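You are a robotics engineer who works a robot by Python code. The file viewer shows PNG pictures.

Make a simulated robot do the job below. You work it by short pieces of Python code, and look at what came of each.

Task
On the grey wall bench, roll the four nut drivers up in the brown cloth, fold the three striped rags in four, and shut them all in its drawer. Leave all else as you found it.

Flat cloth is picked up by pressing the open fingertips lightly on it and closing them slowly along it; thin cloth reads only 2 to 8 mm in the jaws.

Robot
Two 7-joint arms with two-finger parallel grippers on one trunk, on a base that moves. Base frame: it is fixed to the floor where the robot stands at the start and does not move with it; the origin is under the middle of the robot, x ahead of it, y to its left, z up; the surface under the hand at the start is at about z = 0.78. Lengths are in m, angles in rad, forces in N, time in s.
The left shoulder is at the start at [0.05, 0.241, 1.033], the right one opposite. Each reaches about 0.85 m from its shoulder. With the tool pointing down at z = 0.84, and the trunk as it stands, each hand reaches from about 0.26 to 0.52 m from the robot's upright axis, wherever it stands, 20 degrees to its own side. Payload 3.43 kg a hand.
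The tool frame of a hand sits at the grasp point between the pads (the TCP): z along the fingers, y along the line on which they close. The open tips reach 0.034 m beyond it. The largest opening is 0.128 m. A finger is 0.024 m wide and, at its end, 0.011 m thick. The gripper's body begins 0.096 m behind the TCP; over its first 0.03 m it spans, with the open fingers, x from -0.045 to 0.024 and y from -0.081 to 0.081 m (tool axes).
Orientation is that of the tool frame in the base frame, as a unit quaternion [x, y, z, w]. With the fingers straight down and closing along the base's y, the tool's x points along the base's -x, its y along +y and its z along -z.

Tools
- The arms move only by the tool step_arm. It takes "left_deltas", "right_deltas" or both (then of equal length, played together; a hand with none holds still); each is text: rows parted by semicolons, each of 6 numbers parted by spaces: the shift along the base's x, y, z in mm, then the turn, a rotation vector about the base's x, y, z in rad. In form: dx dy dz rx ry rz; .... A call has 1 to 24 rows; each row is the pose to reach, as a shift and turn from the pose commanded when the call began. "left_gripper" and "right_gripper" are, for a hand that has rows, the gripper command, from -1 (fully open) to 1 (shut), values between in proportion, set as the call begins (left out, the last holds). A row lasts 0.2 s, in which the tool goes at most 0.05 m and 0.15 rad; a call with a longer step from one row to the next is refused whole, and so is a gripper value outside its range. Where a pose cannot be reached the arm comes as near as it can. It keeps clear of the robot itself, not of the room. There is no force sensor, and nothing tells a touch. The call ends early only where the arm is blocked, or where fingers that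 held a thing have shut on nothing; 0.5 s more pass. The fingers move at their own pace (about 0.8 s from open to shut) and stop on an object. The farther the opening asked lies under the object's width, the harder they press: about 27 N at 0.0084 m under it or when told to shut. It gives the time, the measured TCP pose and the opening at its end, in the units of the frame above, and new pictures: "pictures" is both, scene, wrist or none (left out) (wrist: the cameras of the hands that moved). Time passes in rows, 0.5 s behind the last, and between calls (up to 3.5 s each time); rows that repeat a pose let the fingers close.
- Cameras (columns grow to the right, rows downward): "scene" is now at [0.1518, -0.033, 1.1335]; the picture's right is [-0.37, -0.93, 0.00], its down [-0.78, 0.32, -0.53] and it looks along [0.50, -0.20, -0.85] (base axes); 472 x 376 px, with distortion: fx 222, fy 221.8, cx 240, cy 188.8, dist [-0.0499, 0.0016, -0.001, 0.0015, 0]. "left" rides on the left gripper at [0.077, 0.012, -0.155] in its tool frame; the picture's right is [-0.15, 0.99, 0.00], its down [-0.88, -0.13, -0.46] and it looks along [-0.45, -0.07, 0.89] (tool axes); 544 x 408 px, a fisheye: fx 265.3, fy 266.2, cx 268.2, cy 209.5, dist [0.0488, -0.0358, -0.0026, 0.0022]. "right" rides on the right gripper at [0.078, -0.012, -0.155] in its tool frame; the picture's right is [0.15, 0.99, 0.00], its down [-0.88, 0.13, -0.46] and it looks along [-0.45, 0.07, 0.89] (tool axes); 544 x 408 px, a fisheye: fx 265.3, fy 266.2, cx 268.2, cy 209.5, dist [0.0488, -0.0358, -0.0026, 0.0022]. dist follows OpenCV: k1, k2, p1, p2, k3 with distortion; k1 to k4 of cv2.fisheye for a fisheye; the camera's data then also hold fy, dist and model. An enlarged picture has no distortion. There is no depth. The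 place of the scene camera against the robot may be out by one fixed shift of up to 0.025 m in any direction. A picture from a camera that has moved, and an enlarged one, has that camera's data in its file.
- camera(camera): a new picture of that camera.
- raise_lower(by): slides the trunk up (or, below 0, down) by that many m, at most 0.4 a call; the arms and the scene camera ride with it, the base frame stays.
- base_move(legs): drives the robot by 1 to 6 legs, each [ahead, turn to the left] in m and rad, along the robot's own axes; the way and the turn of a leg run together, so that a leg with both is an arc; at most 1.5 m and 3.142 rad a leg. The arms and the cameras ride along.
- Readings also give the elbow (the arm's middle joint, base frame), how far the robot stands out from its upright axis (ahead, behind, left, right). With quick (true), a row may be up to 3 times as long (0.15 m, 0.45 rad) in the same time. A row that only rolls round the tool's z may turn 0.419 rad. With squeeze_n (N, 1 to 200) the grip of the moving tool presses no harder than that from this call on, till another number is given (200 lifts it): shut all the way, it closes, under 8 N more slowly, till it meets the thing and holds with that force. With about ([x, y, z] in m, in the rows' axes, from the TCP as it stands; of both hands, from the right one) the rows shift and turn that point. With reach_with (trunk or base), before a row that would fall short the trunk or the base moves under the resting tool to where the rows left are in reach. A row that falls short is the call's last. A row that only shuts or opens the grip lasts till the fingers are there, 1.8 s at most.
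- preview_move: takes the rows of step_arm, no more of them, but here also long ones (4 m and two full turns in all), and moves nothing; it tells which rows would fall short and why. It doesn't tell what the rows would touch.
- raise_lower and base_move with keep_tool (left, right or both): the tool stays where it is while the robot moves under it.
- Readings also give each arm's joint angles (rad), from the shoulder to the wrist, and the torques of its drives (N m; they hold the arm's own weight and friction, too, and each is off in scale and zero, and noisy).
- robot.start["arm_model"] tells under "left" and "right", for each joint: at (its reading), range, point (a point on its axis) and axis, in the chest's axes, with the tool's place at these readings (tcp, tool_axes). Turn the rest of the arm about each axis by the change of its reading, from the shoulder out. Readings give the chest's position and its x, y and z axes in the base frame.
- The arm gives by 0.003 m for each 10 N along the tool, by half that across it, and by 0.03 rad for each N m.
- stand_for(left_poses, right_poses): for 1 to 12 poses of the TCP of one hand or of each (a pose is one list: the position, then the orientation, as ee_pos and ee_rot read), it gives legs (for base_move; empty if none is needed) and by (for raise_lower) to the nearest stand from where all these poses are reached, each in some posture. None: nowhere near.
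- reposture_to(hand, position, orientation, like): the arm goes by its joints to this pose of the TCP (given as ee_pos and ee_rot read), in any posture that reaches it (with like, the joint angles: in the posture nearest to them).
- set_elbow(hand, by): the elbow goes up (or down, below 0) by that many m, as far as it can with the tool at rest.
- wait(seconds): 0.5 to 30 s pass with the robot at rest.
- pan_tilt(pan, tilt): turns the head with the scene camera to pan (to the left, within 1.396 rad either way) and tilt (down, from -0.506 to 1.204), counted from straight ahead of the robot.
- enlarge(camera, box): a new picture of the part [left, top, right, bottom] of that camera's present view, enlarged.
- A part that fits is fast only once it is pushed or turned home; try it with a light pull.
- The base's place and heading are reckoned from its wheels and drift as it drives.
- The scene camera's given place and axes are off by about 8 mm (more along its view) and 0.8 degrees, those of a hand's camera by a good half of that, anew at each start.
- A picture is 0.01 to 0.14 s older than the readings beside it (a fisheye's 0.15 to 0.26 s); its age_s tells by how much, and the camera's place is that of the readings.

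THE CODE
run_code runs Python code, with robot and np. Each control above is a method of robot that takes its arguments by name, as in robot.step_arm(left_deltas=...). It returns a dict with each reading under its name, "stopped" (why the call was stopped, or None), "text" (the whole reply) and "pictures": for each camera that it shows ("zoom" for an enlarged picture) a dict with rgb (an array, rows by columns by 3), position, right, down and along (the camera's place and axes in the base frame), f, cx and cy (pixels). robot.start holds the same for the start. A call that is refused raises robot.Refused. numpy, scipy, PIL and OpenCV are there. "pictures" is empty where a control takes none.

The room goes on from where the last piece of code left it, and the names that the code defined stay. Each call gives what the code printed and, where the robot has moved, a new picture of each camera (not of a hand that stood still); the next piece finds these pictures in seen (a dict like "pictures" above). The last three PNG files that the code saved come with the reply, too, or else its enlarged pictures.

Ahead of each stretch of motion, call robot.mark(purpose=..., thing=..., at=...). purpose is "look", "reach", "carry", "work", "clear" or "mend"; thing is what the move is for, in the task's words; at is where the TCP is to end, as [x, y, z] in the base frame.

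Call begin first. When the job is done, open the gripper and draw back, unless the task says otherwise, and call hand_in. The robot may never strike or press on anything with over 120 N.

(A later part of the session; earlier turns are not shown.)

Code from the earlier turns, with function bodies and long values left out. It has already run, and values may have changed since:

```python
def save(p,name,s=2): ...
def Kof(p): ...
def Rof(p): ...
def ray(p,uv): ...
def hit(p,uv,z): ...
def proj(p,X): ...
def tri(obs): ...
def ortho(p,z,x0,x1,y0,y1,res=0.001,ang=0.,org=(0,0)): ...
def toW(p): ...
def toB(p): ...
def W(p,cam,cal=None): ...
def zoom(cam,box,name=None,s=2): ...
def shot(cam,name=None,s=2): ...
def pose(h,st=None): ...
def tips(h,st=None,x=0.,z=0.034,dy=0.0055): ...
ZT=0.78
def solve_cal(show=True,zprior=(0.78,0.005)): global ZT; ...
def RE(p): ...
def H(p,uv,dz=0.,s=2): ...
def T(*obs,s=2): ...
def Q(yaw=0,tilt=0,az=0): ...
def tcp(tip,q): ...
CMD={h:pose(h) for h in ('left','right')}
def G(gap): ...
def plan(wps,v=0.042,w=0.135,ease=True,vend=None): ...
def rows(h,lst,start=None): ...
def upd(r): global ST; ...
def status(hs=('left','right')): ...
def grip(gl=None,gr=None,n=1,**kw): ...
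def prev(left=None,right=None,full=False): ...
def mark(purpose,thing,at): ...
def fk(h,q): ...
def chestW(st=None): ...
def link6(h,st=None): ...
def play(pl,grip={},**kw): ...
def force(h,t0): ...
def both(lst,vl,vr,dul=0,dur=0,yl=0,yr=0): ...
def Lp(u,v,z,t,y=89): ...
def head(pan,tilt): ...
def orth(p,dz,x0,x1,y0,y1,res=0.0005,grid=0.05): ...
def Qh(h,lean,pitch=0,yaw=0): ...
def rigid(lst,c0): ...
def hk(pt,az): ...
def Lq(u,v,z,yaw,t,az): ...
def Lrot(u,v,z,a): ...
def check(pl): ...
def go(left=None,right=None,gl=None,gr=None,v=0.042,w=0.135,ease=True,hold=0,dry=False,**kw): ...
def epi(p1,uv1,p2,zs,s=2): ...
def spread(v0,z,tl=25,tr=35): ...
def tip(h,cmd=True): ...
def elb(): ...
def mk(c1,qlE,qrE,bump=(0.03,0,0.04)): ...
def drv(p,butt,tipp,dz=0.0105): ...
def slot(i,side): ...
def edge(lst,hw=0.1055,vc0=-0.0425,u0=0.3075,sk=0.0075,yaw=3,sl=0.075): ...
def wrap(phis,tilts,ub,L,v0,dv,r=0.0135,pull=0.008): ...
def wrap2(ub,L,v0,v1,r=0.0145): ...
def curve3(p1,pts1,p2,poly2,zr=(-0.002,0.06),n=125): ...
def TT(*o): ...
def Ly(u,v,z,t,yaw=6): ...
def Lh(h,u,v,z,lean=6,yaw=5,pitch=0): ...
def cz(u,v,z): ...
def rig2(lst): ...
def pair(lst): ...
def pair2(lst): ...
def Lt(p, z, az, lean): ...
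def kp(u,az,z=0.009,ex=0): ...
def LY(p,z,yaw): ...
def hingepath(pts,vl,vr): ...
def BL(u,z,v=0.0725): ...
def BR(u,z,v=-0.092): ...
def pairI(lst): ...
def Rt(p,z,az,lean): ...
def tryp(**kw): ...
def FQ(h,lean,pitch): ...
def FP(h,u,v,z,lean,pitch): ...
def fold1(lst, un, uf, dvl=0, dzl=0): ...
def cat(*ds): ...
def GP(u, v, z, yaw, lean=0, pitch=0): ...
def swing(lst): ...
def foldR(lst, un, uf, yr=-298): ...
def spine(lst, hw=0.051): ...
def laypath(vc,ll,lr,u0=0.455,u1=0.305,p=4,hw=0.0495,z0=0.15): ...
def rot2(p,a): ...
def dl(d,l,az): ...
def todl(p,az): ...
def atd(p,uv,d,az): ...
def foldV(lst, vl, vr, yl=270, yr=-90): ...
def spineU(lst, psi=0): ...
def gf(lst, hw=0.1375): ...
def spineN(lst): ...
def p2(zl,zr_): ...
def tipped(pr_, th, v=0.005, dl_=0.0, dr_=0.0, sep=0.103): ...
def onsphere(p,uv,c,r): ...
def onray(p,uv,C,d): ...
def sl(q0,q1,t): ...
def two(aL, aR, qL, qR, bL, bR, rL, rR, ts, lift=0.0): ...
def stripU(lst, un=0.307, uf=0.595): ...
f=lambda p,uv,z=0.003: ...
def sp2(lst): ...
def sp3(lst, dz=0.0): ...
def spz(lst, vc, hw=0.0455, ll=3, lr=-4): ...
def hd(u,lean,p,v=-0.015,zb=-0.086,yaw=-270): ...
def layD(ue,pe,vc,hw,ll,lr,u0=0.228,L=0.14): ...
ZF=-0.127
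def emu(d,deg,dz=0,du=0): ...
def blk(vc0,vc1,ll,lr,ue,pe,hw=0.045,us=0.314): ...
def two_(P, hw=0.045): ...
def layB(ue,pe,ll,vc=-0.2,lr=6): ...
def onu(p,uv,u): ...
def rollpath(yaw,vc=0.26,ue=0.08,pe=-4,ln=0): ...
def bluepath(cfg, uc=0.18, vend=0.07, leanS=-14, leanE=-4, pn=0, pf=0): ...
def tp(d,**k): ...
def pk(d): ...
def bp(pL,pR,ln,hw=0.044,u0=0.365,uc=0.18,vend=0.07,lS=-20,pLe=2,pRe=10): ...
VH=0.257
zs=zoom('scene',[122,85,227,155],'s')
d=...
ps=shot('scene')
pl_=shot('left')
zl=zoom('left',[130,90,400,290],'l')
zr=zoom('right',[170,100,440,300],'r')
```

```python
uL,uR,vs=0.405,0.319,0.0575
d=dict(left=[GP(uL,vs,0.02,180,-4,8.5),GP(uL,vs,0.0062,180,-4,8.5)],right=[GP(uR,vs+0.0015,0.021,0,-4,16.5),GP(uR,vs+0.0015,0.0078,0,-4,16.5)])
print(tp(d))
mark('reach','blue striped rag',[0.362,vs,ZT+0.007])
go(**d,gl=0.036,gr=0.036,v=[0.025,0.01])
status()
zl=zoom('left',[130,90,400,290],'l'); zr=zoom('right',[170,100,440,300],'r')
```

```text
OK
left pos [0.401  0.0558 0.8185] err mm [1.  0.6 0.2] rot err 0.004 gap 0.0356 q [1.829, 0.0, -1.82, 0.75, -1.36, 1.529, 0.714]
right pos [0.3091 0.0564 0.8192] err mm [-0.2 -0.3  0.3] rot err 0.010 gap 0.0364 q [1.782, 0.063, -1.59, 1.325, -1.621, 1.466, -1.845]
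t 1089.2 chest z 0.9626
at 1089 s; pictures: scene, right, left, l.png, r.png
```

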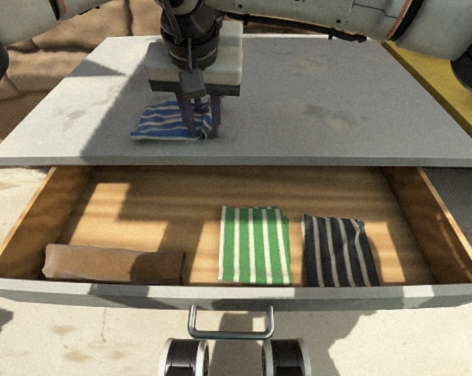

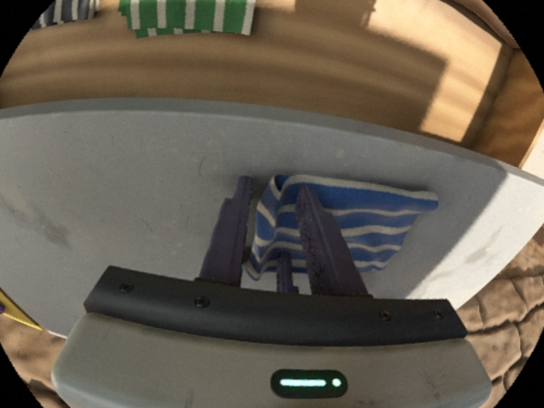

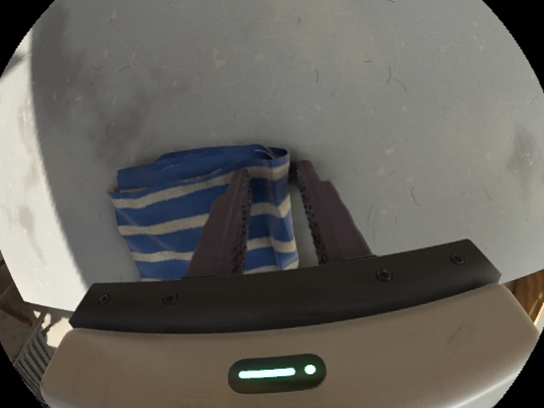

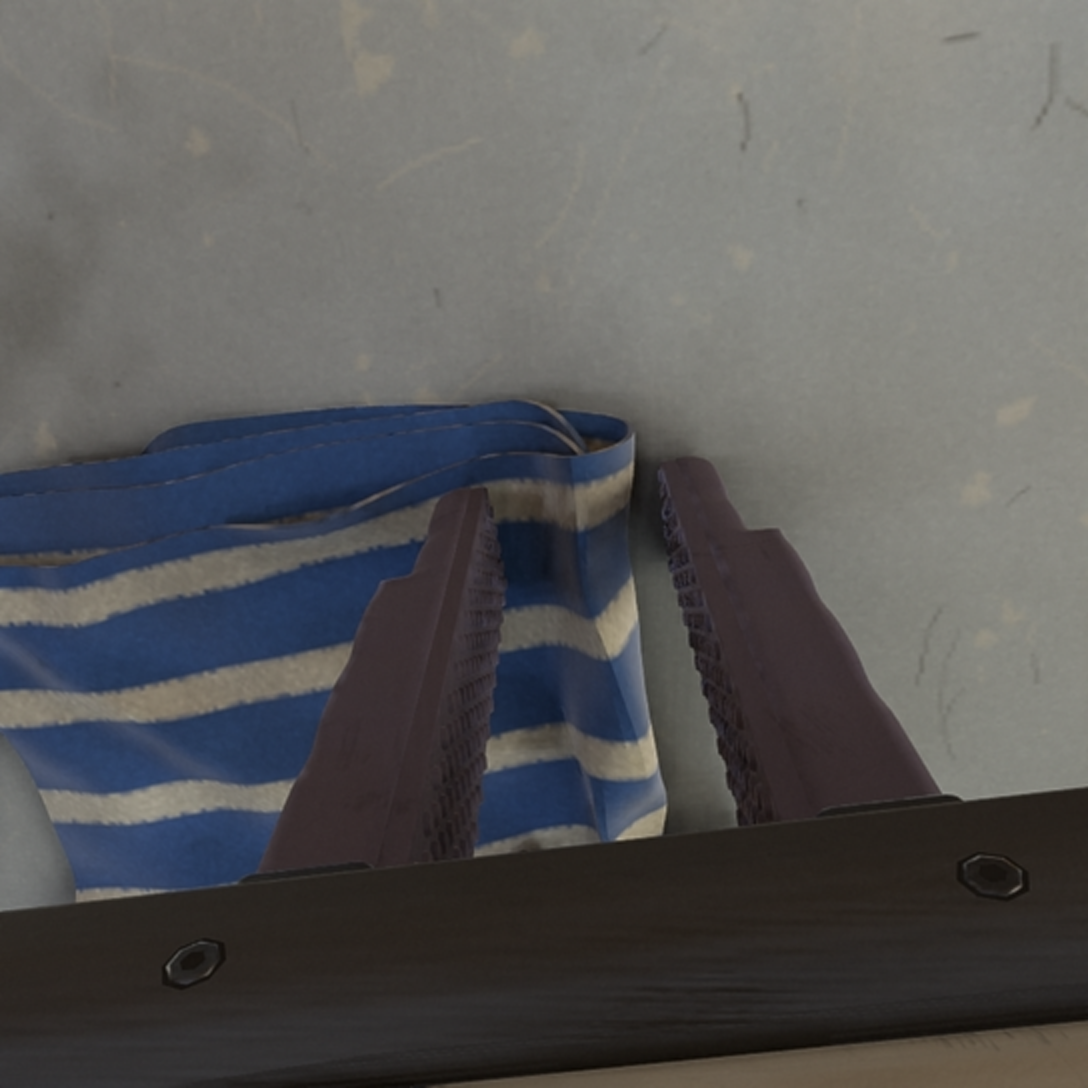

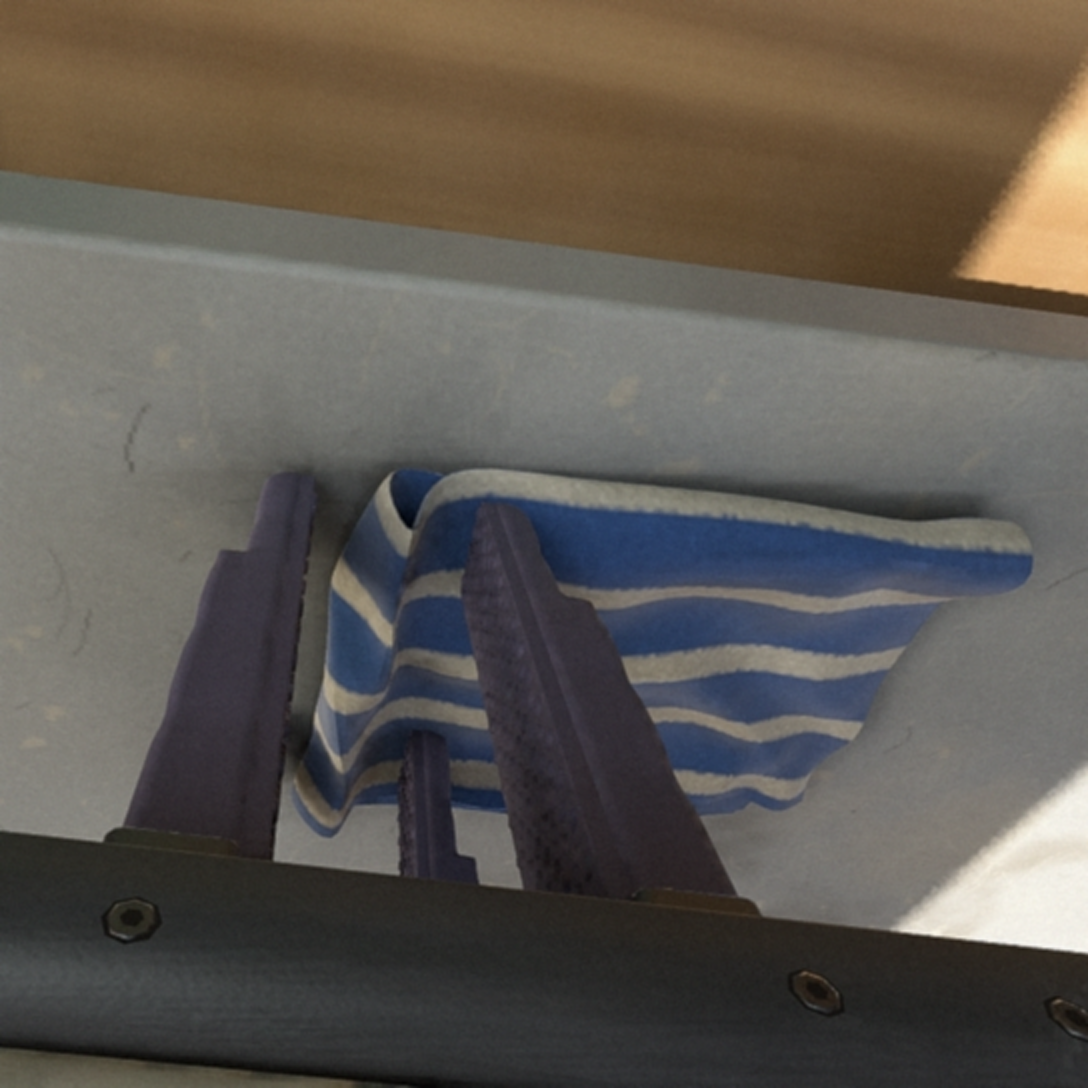

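```python
mark('work','blue striped rag',[0.362,vs,ZT+0.007])
grip(gl=0,gr=0,squeeze_n=12,n=8)
status()
zl=zoom('left',[210,110,330,230],'l'); zr=zoom('right',[220,140,340,260],'r')
```

```text
left pos [0.4008 0.0548 0.8187] err mm [ 0.8 -0.3  0.4] rot err 0.005 gap 0.0043 q [1.829, -0.007, -1.82, 0.742, -1.36, 1.532, 0.71]
right pos [0.3084 0.0564 0.8201] err mm [-1.  -0.3  1.2] rot err 0.014 gap 0.0047 q [1.784, 0.068, -1.592, 1.337, -1.627, 1.463, -1.838]
t 1092.8 chest z 0.9626
at 1093 s; pictures: scene, right, left, l.png, r.png
```

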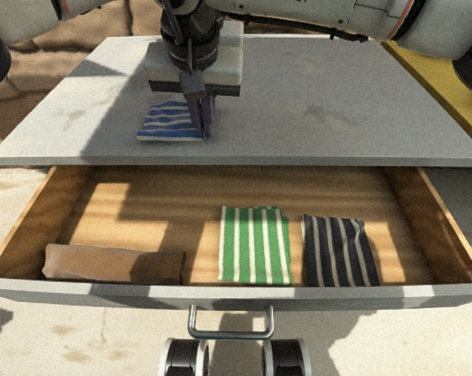

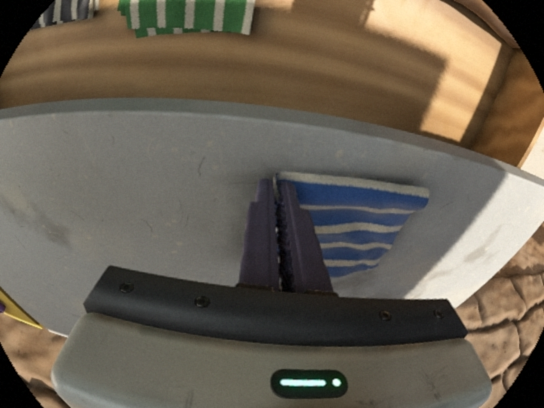

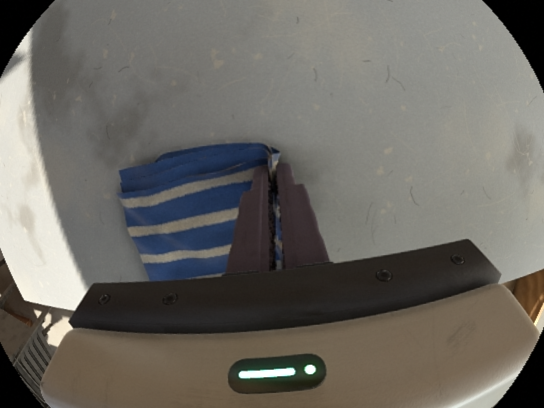

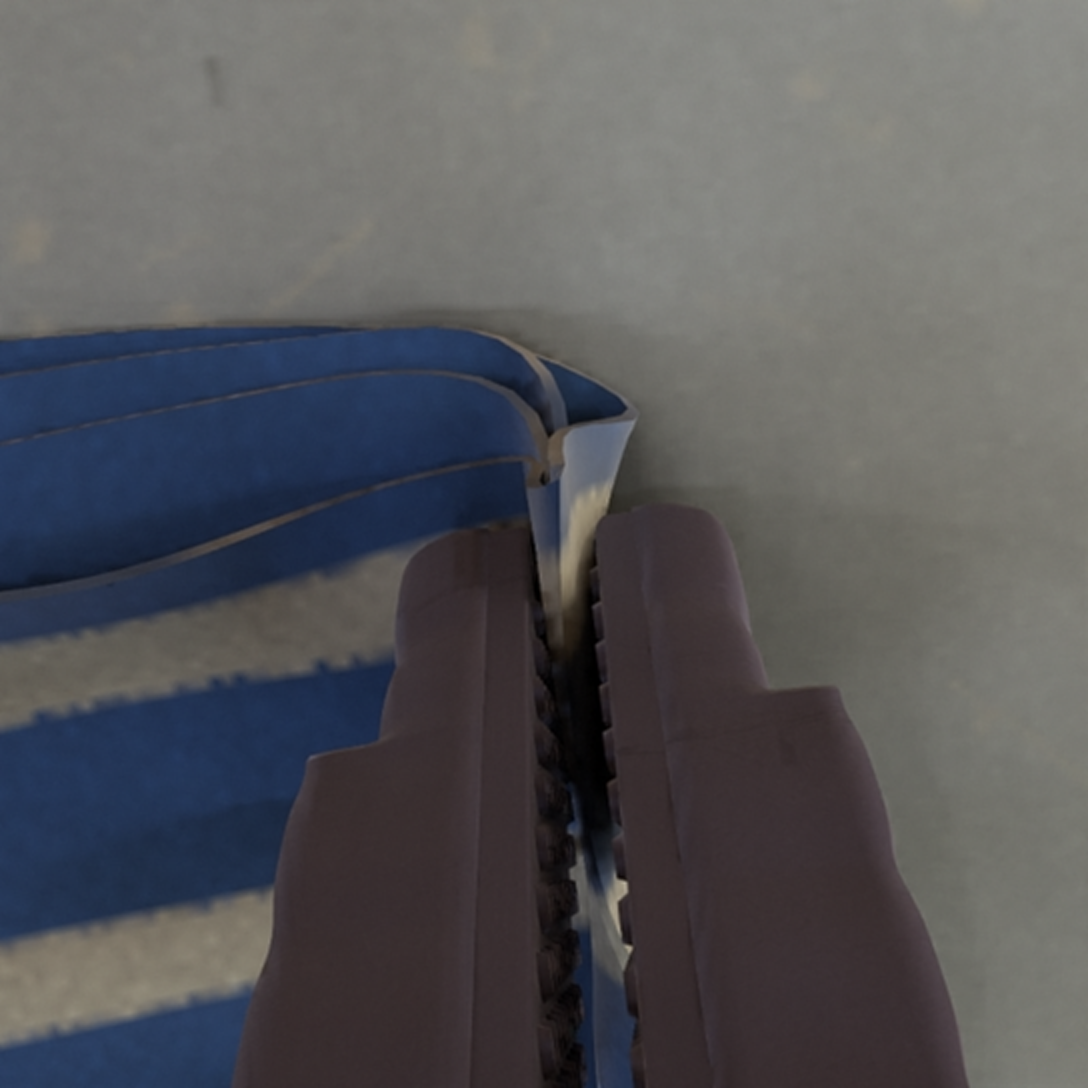

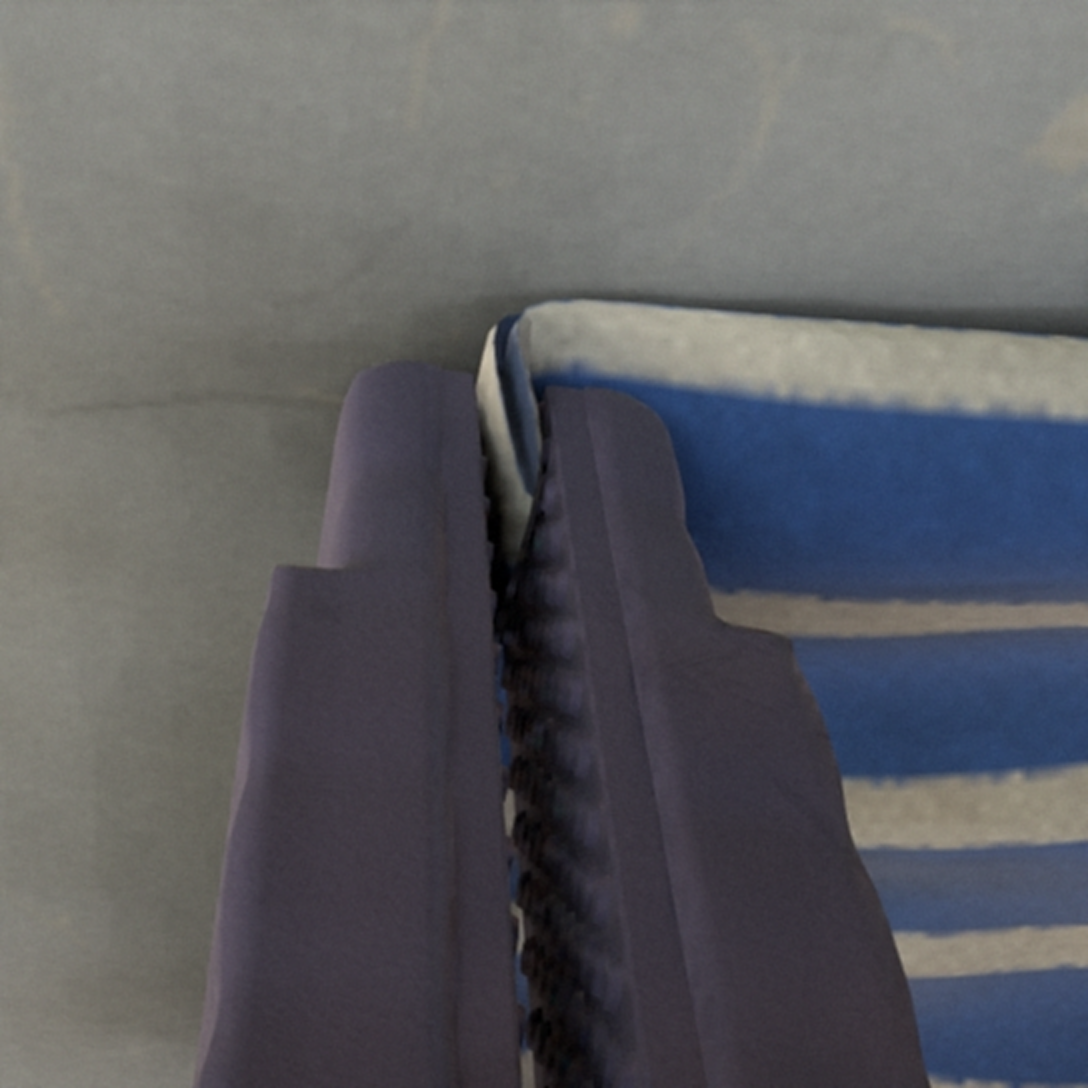

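```python
HW=0.043
def sU(P): return spineU([(u,v,z,l,a,b,HW) for u,v,z,l,a,b in P])
liftB=sU([(0.361,0.066,0.03,-4,9,17),(0.352,0.088,0.075,-6,10.5,18.5),(0.33,0.112,0.125,-9,12,20),(0.30,0.13,0.165,-12,12,20),(0.235,0.17,0.17,-17,10,18),(0.184,0.21,0.16,-20,8.5,16.5),(0.178,0.226,0.12,-20,8.5,16.5),(0.179,0.23,ZF+0.18,-20,8.5,16.5)])
def layBl(ve=0.072,le=-8,uc=0.18):
    return sU([(uc,ve+0.158,ZF+0.152,-20,8.5,16.5),(uc,ve+0.14,ZF+0.13,-20,8.5,16.5),(uc,ve+0.108,ZF+0.108,-19,8.5,16.5),(uc,ve+0.07,ZF+0.085,-17,8.5,16.5),(uc,ve+0.036,ZF+0.058,-13,8.5,16.5),(uc,ve+0.012,ZF+0.032,le-2,8.5,16.5),(uc,ve,ZF+0.016,le,8.5,16.5)])
print(pk(cat(liftB,layBl())))
print(tp(liftB,v=0.026)); print(tp(cat(liftB,layBl()),v=0.026))
```

```text
OK
OK
OK
at 1093 s; pictures: scene
```

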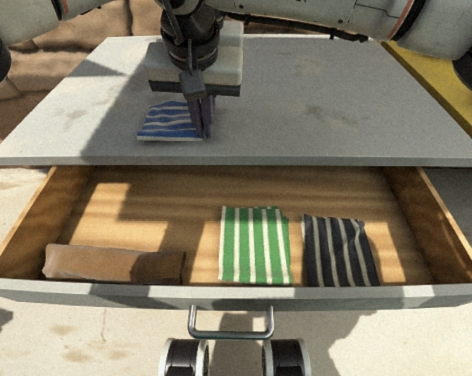

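```python
d={h:L[:6] for h,L in liftB.items()}
mark('carry','blue striped rag',[0.184,0.21,ZT+0.16])
go(**d,gl=0,gr=0,squeeze_n=200,v=[0.012,0.022,0.026,0.026,0.026,0.022])
status(); elb()
ps=shot('scene','s'); zl=zoom('left',[170,60,380,270],'l'); zr=zoom('right',[170,70,380,280],'r')
```

```text
left pos [0.2232 0.1995 0.9696] err mm [ 1.2  1.  -0.6] rot err 0.004 gap 0.0036 q [2.431, 0.475, -1.967, 1.649, -1.14, 1.794, 0.953]
right pos [0.1305 0.1994 0.9694] err mm [-0.9  0.5  0.2] rot err 0.012 gap 0.004 q [2.073, -0.168, -1.312, 1.445, -1.436, 1.487, -1.367]
t 1096.4 chest z 0.9612
elbows [0.0184 0.3673 1.171 ] [ 0.0924 -0.1688  1.111 ]
at 1097 s; pictures: scene, right, left, s.png, l.png, r.png
```

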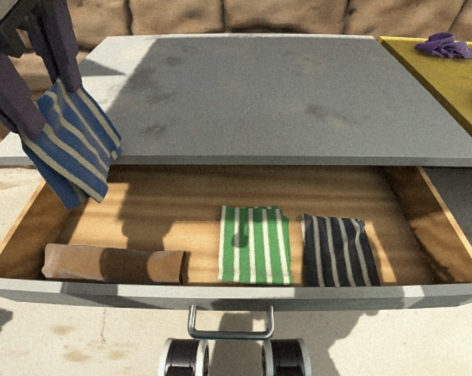

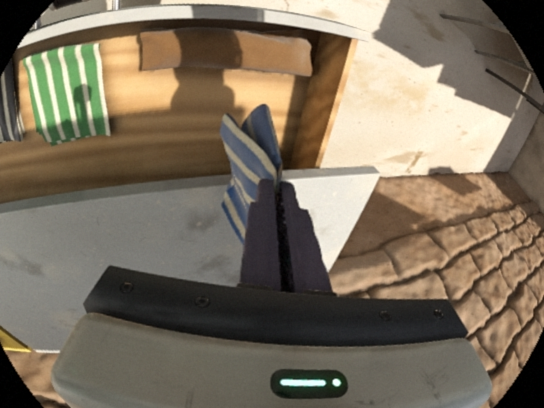

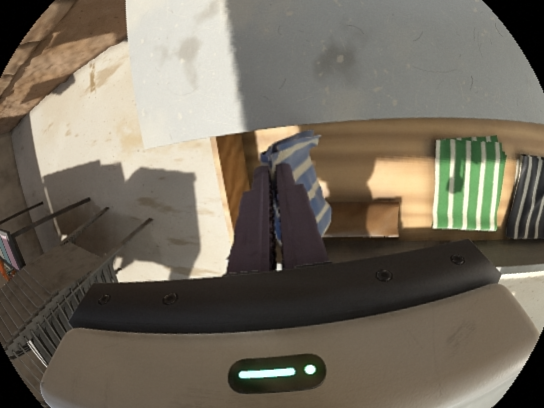

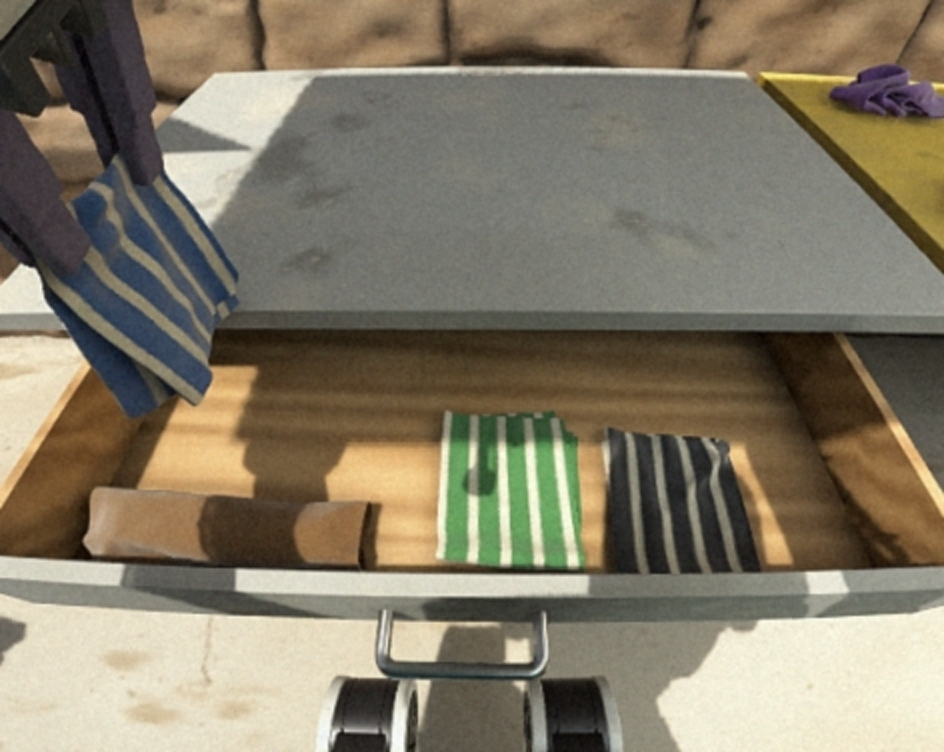

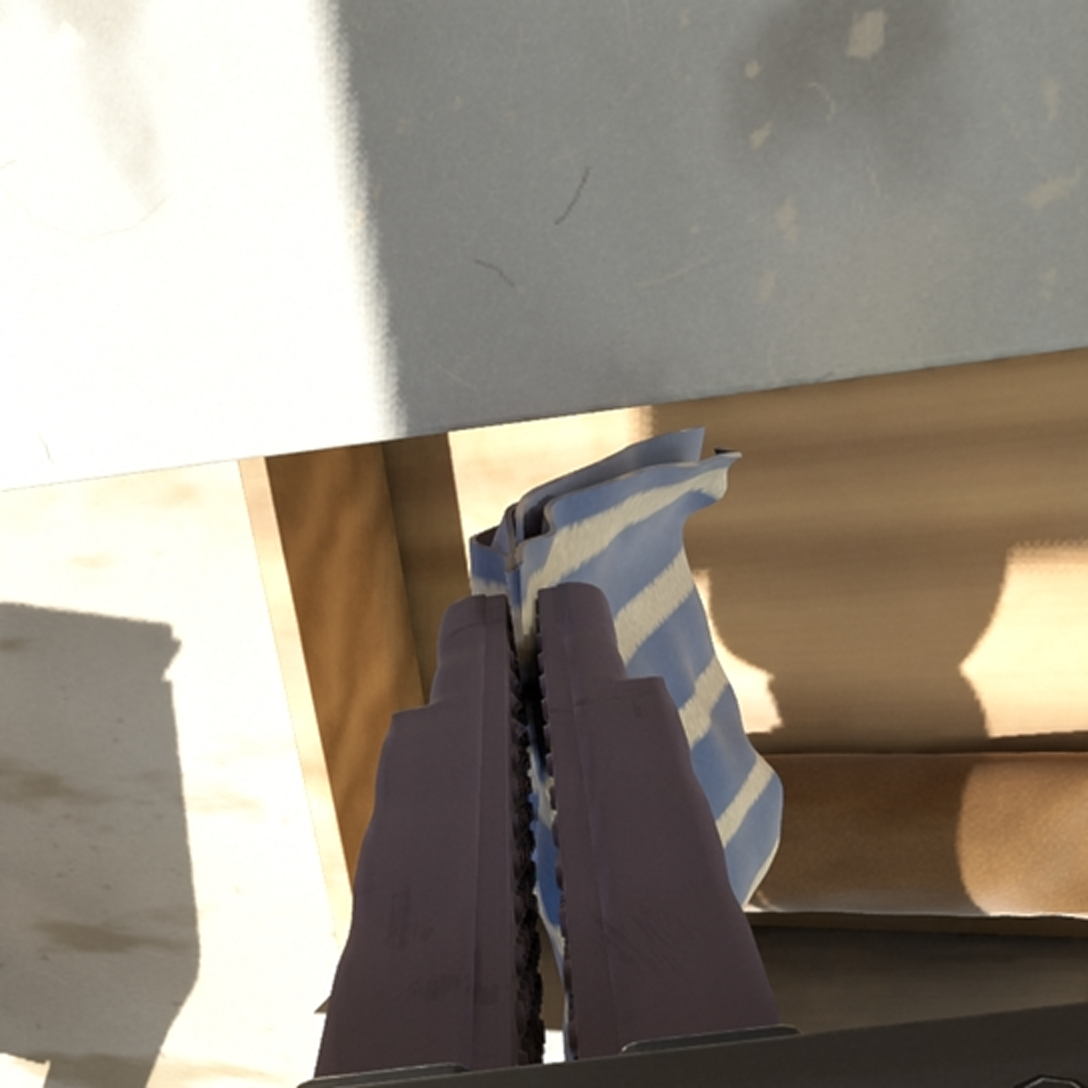

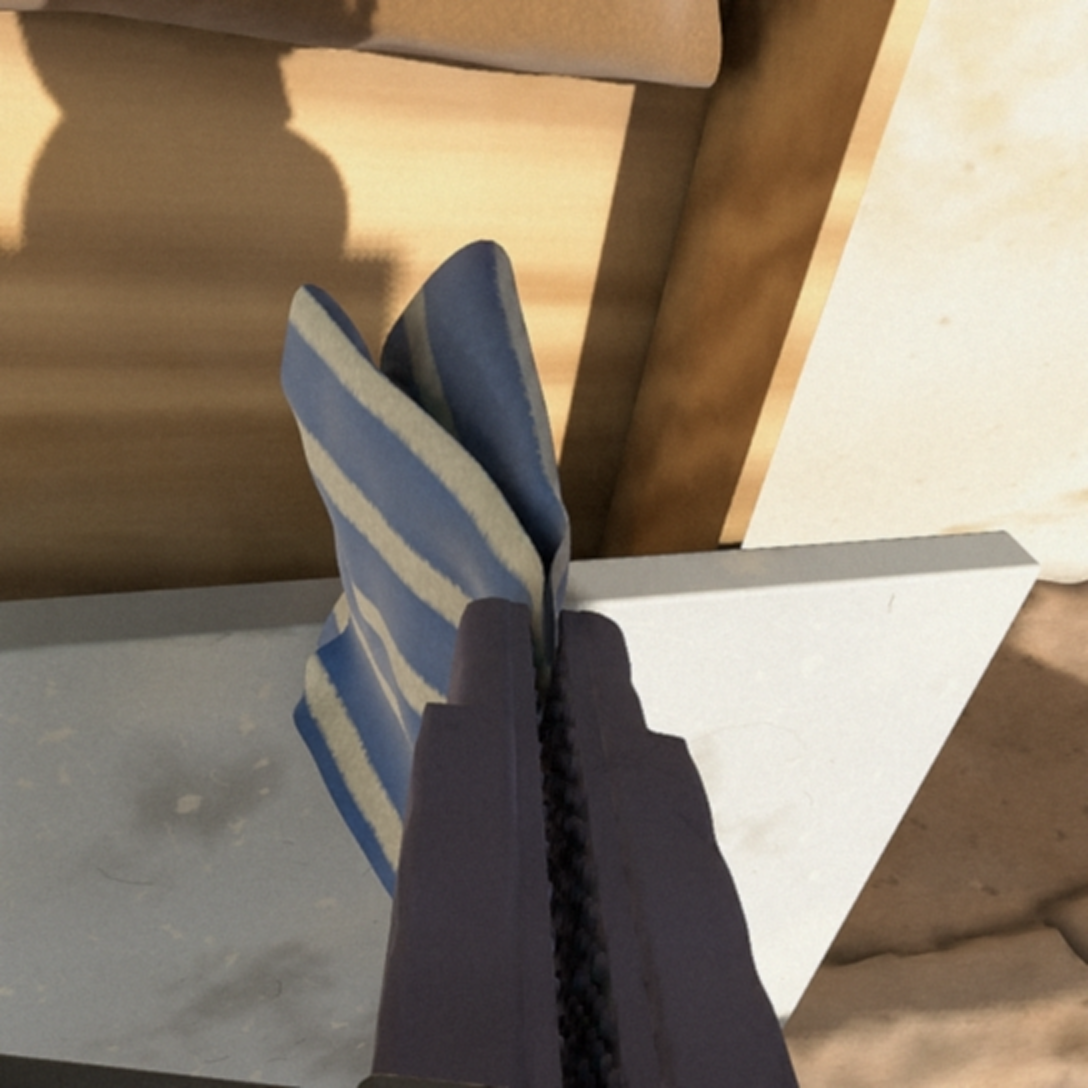

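```python
print('bottom half near',TT((zr,(302,287)),(ps,(195,405))))
print('top half near',TT((zr,(490,241)),(ps,(130,417))))
print('bottom far',TT((zl,(740,455)),(zr,(294,715)),(ps,(238,275))))
print('inner far',TT((zl,(704,428)),(ps,(238,303))))
print('roll far side', [f(zr,uv,ZF+0.02) for uv in [(30,12),(300,48),(450,68),(710,86)]],[f(zl,uv,ZF+0.02) for uv in [(760,757),(1080,752)]])
print('bench edge',[f(zl,uv,0) for uv in [(260,457),(640,406),(1080,350)]])
```

```text
bottom half near (array([0.1307, 0.1953, 0.0317]), array([1.1, 1.1]))
top half near (array([0.1193, 0.2403, 0.0323]), array([0.9, 0.9]))
bottom far (array([0.2476, 0.1924, 0.0556]), array([1.3, 1.6, 0.6]))
inner far (array([0.2524, 0.21  , 0.0187]), array([0.5, 0.5]))
roll far side [array([0.1139, 0.1433]), array([0.1187, 0.2215]), array([0.1217, 0.2707]), array([0.1224, 0.3666])] [array([0.117 , 0.2259]), array([0.116 , 0.1105])]
bench edge [array([0.2611, 0.3592]), array([0.26  , 0.2312]), array([0.2583, 0.1185])]
at 1097 s; pictures: none, as the robot has not moved
```

```python
z1=zoom('scene',[60,100,140,180],'s'); z2=zoom('left',[280,125,335,180],'l'); z3=zoom('right',[205,165,265,235],'r')
```

```text
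at 1097 s; pictures: s.png, l.png, r.png
```

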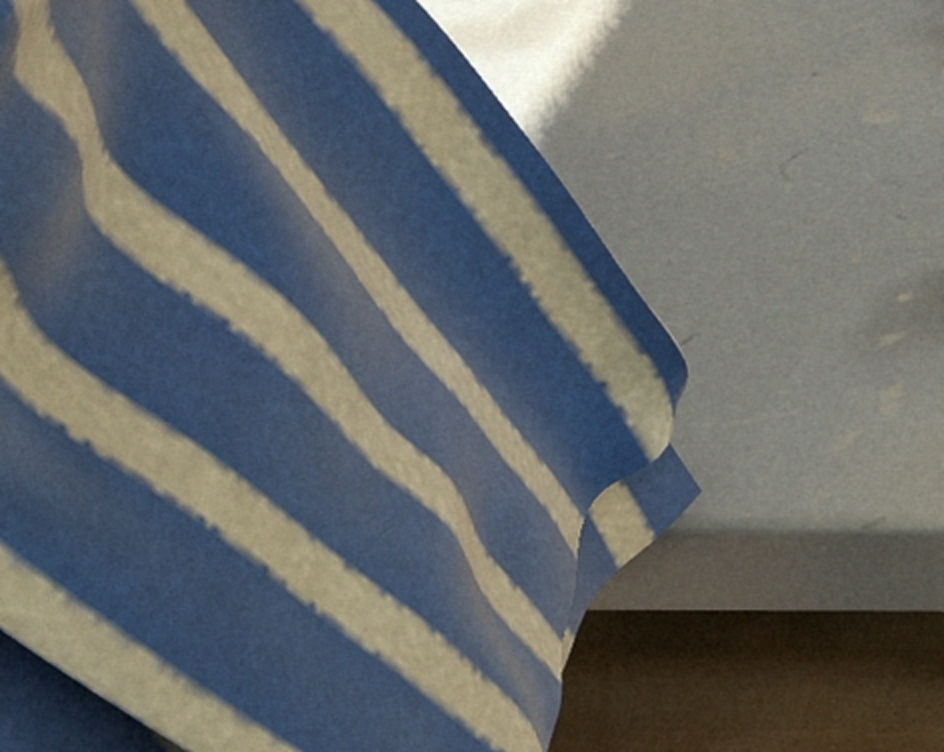

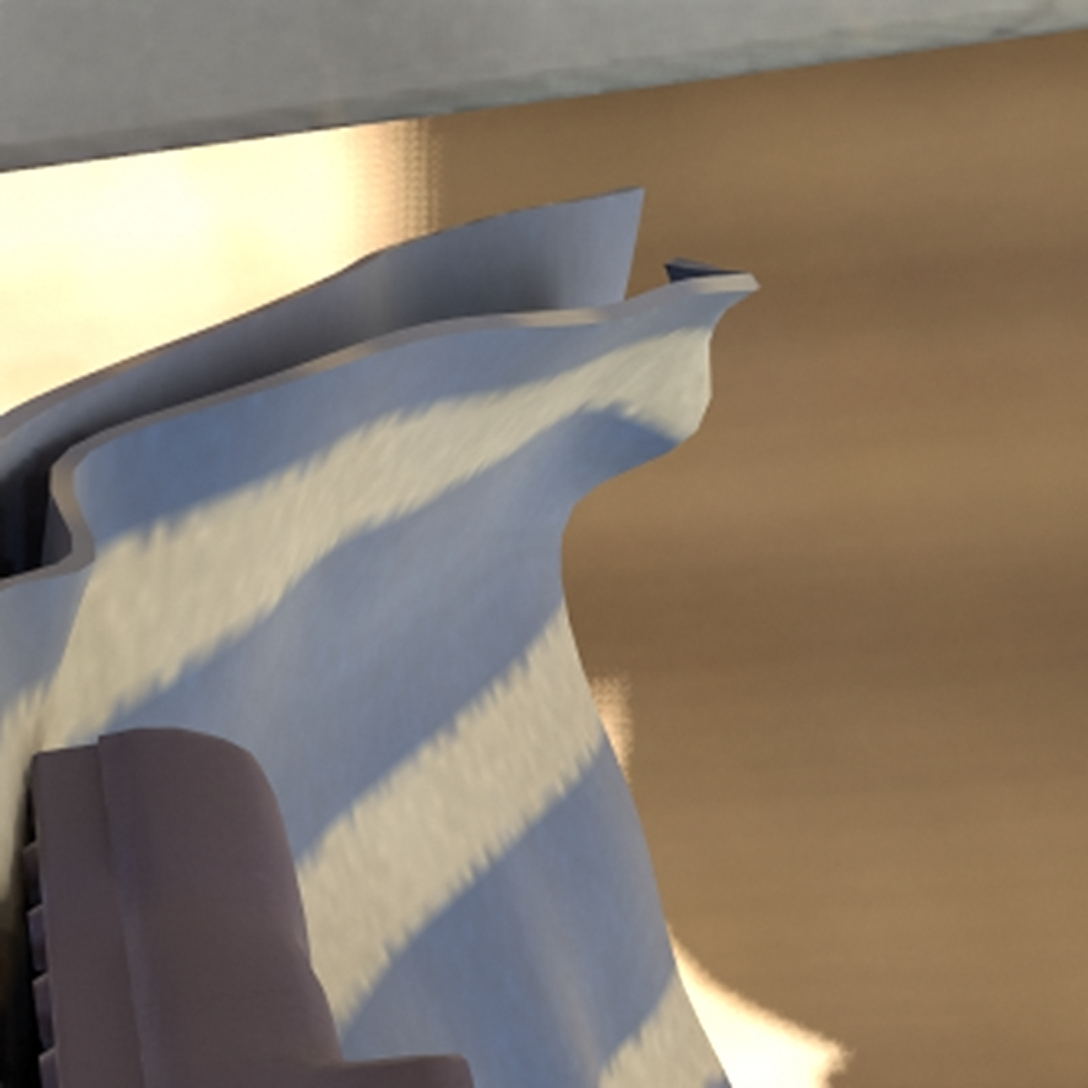

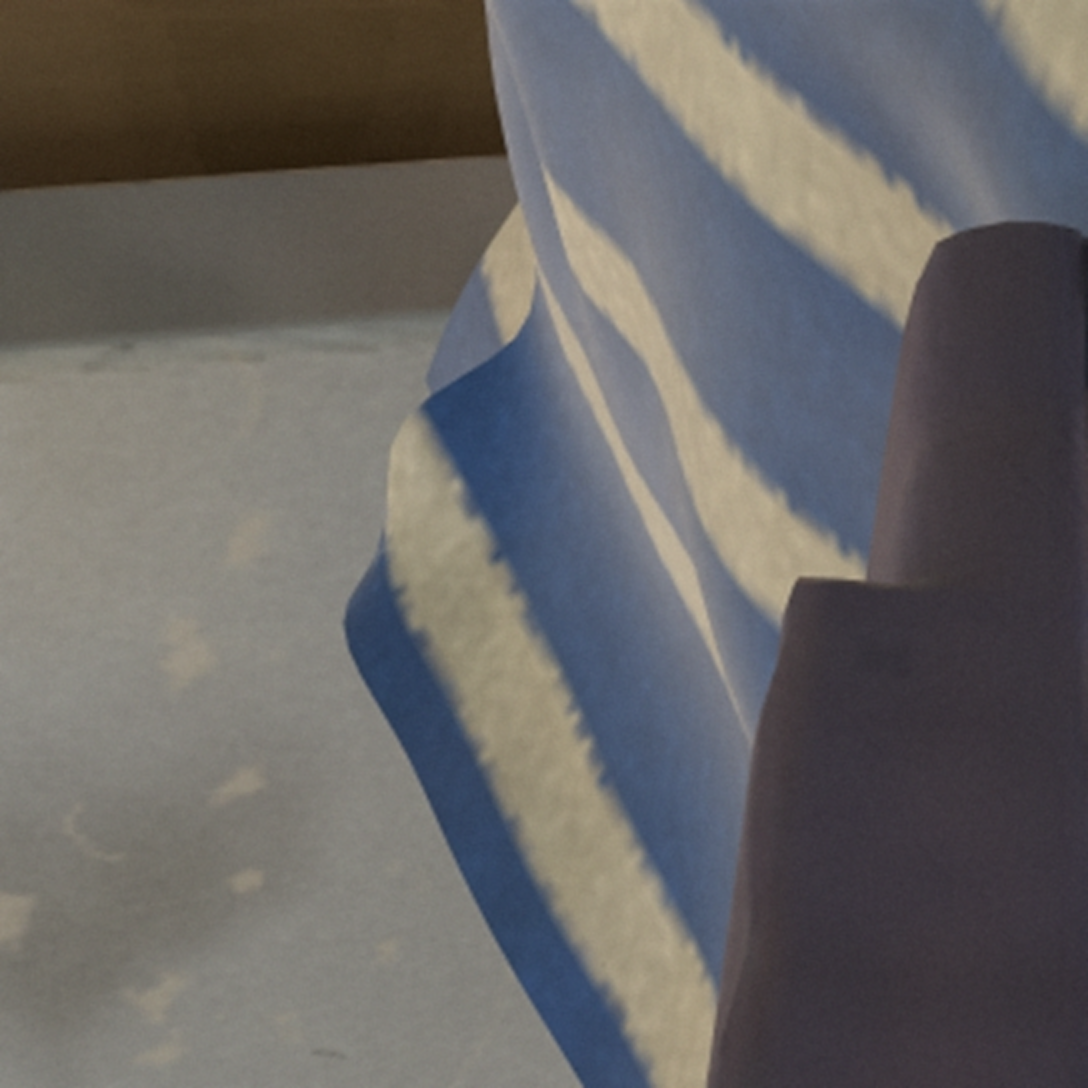

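```python
base={h:CMD[h] for h in CMD}
seq=[-0.07,0,-0.07,0,0]
pl={h:[(base[h][0]+np.array([0,s,0]),base[h][1]) for s in seq] for h in base}
print(check(pl)[:200])
```

```text
every row is in reach
at 1097 s; pictures: scene
```

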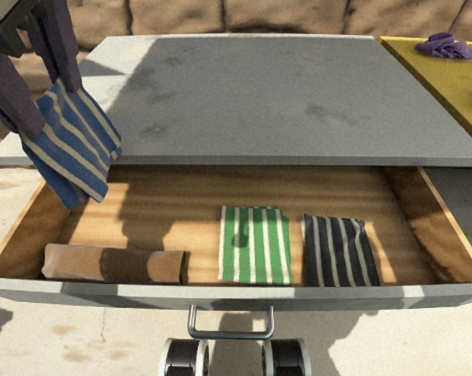

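```python
mark('mend','blue striped rag',[0.184,0.21,ZT+0.16])
r=play(pl,quick=True)
status()
z1=zoom('scene',[10,60,150,220],'s'); z2=zoom('left',[240,100,360,220],'l'); z3=zoom('right',[190,90,330,250],'r')
```

```text
left pos [0.2228 0.1992 0.9702] err mm [0.8 0.7 0. ] rot err 0.004 gap 0.0036 q [2.423, 0.475, -1.957, 1.649, -1.145, 1.803, 0.958]
right pos [0.1311 0.1984 0.9686] err mm [-0.3 -0.4 -0.6] rot err 0.012 gap 0.004 q [2.066, -0.164, -1.309, 1.452, -1.442, 1.487, -1.365]
t 1098.7 chest z 0.9617
at 1101 s; pictures: scene, s.png, l.png, r.png
```

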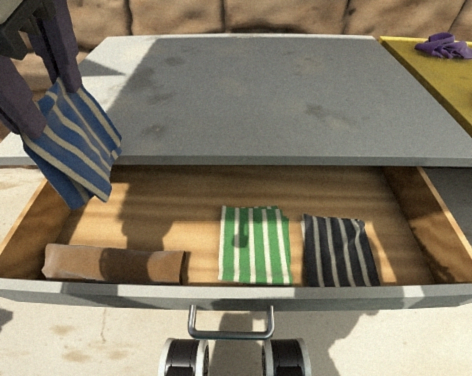

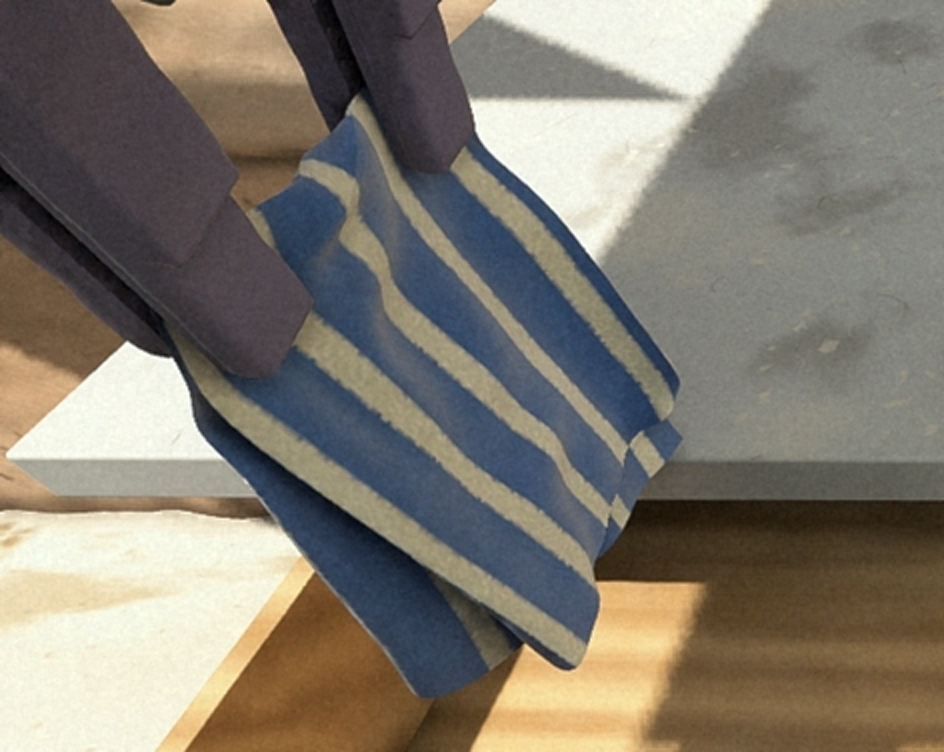

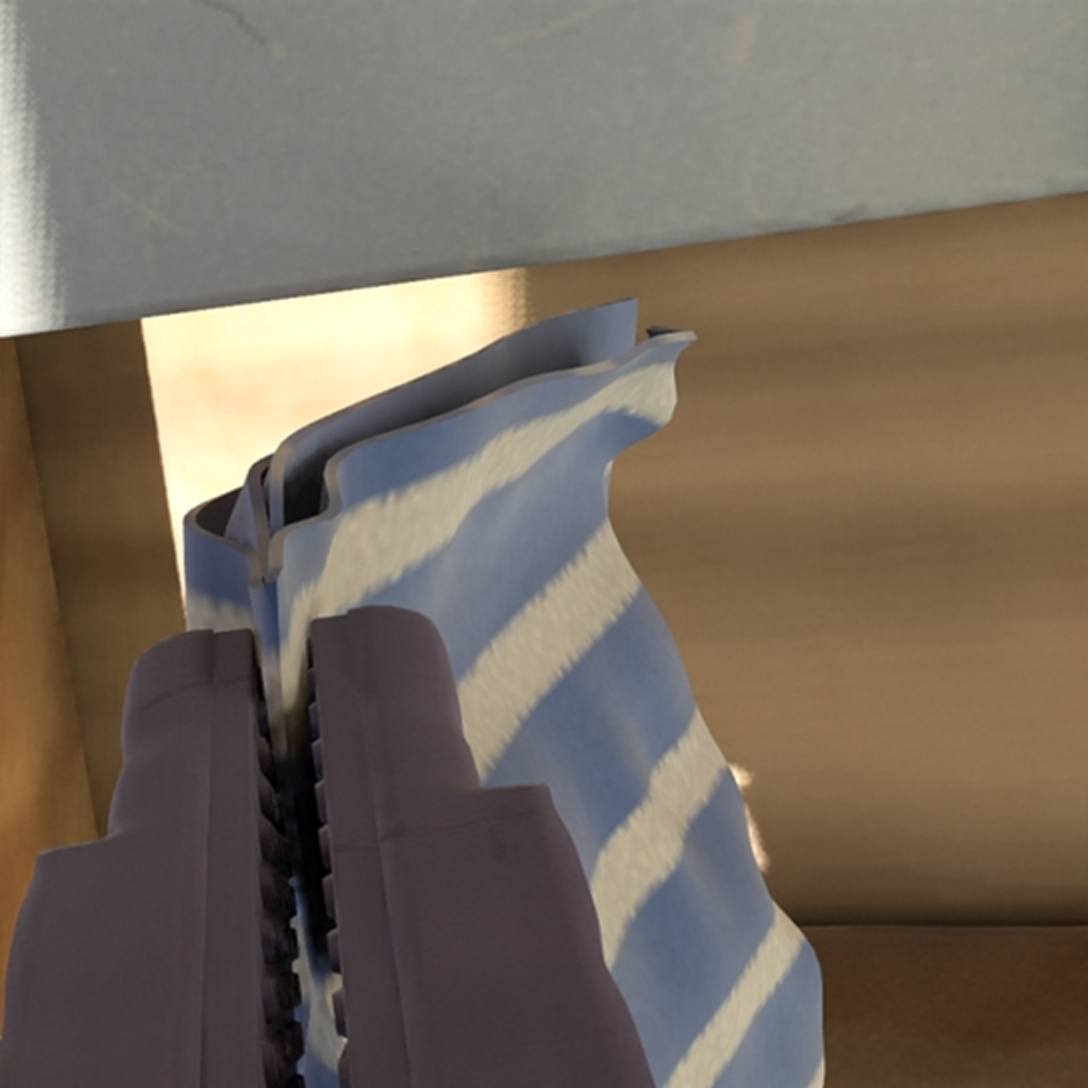

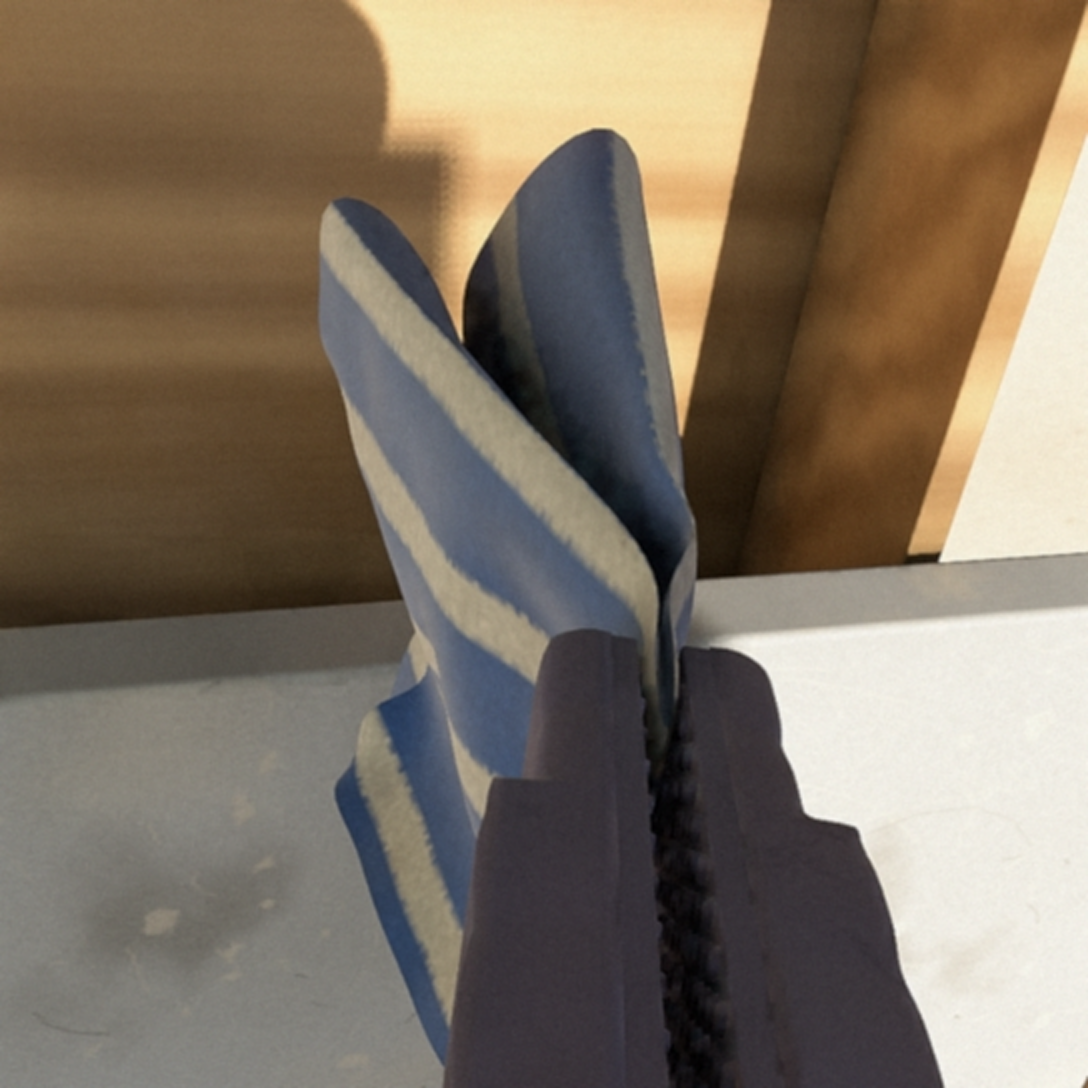

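```python
print('far fold',TT((z1,(680,385)),(z2,(695,337)),(z3,(335,790))))
print('stripe1 end',TT((z1,(666,417)),(z2,(672,420)),(z3,(377,712))))
print('stripe2 end',TT((z1,(626,457)),(z2,(625,555))))
print('stripe3 end',TT((z1,(607,520)),(z2,(712,735))))
print('stripe4 end',TT((z1,(594,590)),(z2,(790,920)),(z3,(350,410))))
print('near corner',TT((z1,(570,668)),(z3,(335,200))))
print('third corner',TT((z1,(683,437)),(z2,(637,298))))
print(tip('left')-[0,0,ZT],tip('right')-[0,0,ZT])
z4=zoom('left',[300,128,330,158],'l')
```

```text
far fold (array([0.252 , 0.1932, 0.0489]), array([5.4, 2.4, 4.1]))
stripe1 end (array([0.2413, 0.2007, 0.0398]), array([7.1, 2.6, 7.1]))
stripe2 end (array([0.2226, 0.2058, 0.038 ]), array([2.5, 2.5]))
stripe3 end (array([0.1938, 0.2   , 0.0342]), array([1.2, 1.2]))
stripe4 end (array([0.1662, 0.1953, 0.0339]), array([4.3, 5.2, 6.7]))
near corner (array([0.1377, 0.1998, 0.0204]), array([0.4, 0.4]))
third corner (array([0.2556, 0.2042, 0.0179]), array([3.7, 3.7]))
[0.227 0.21  0.16 ] [0.141 0.21  0.16 ]
at 1102 s; pictures: l.png
```

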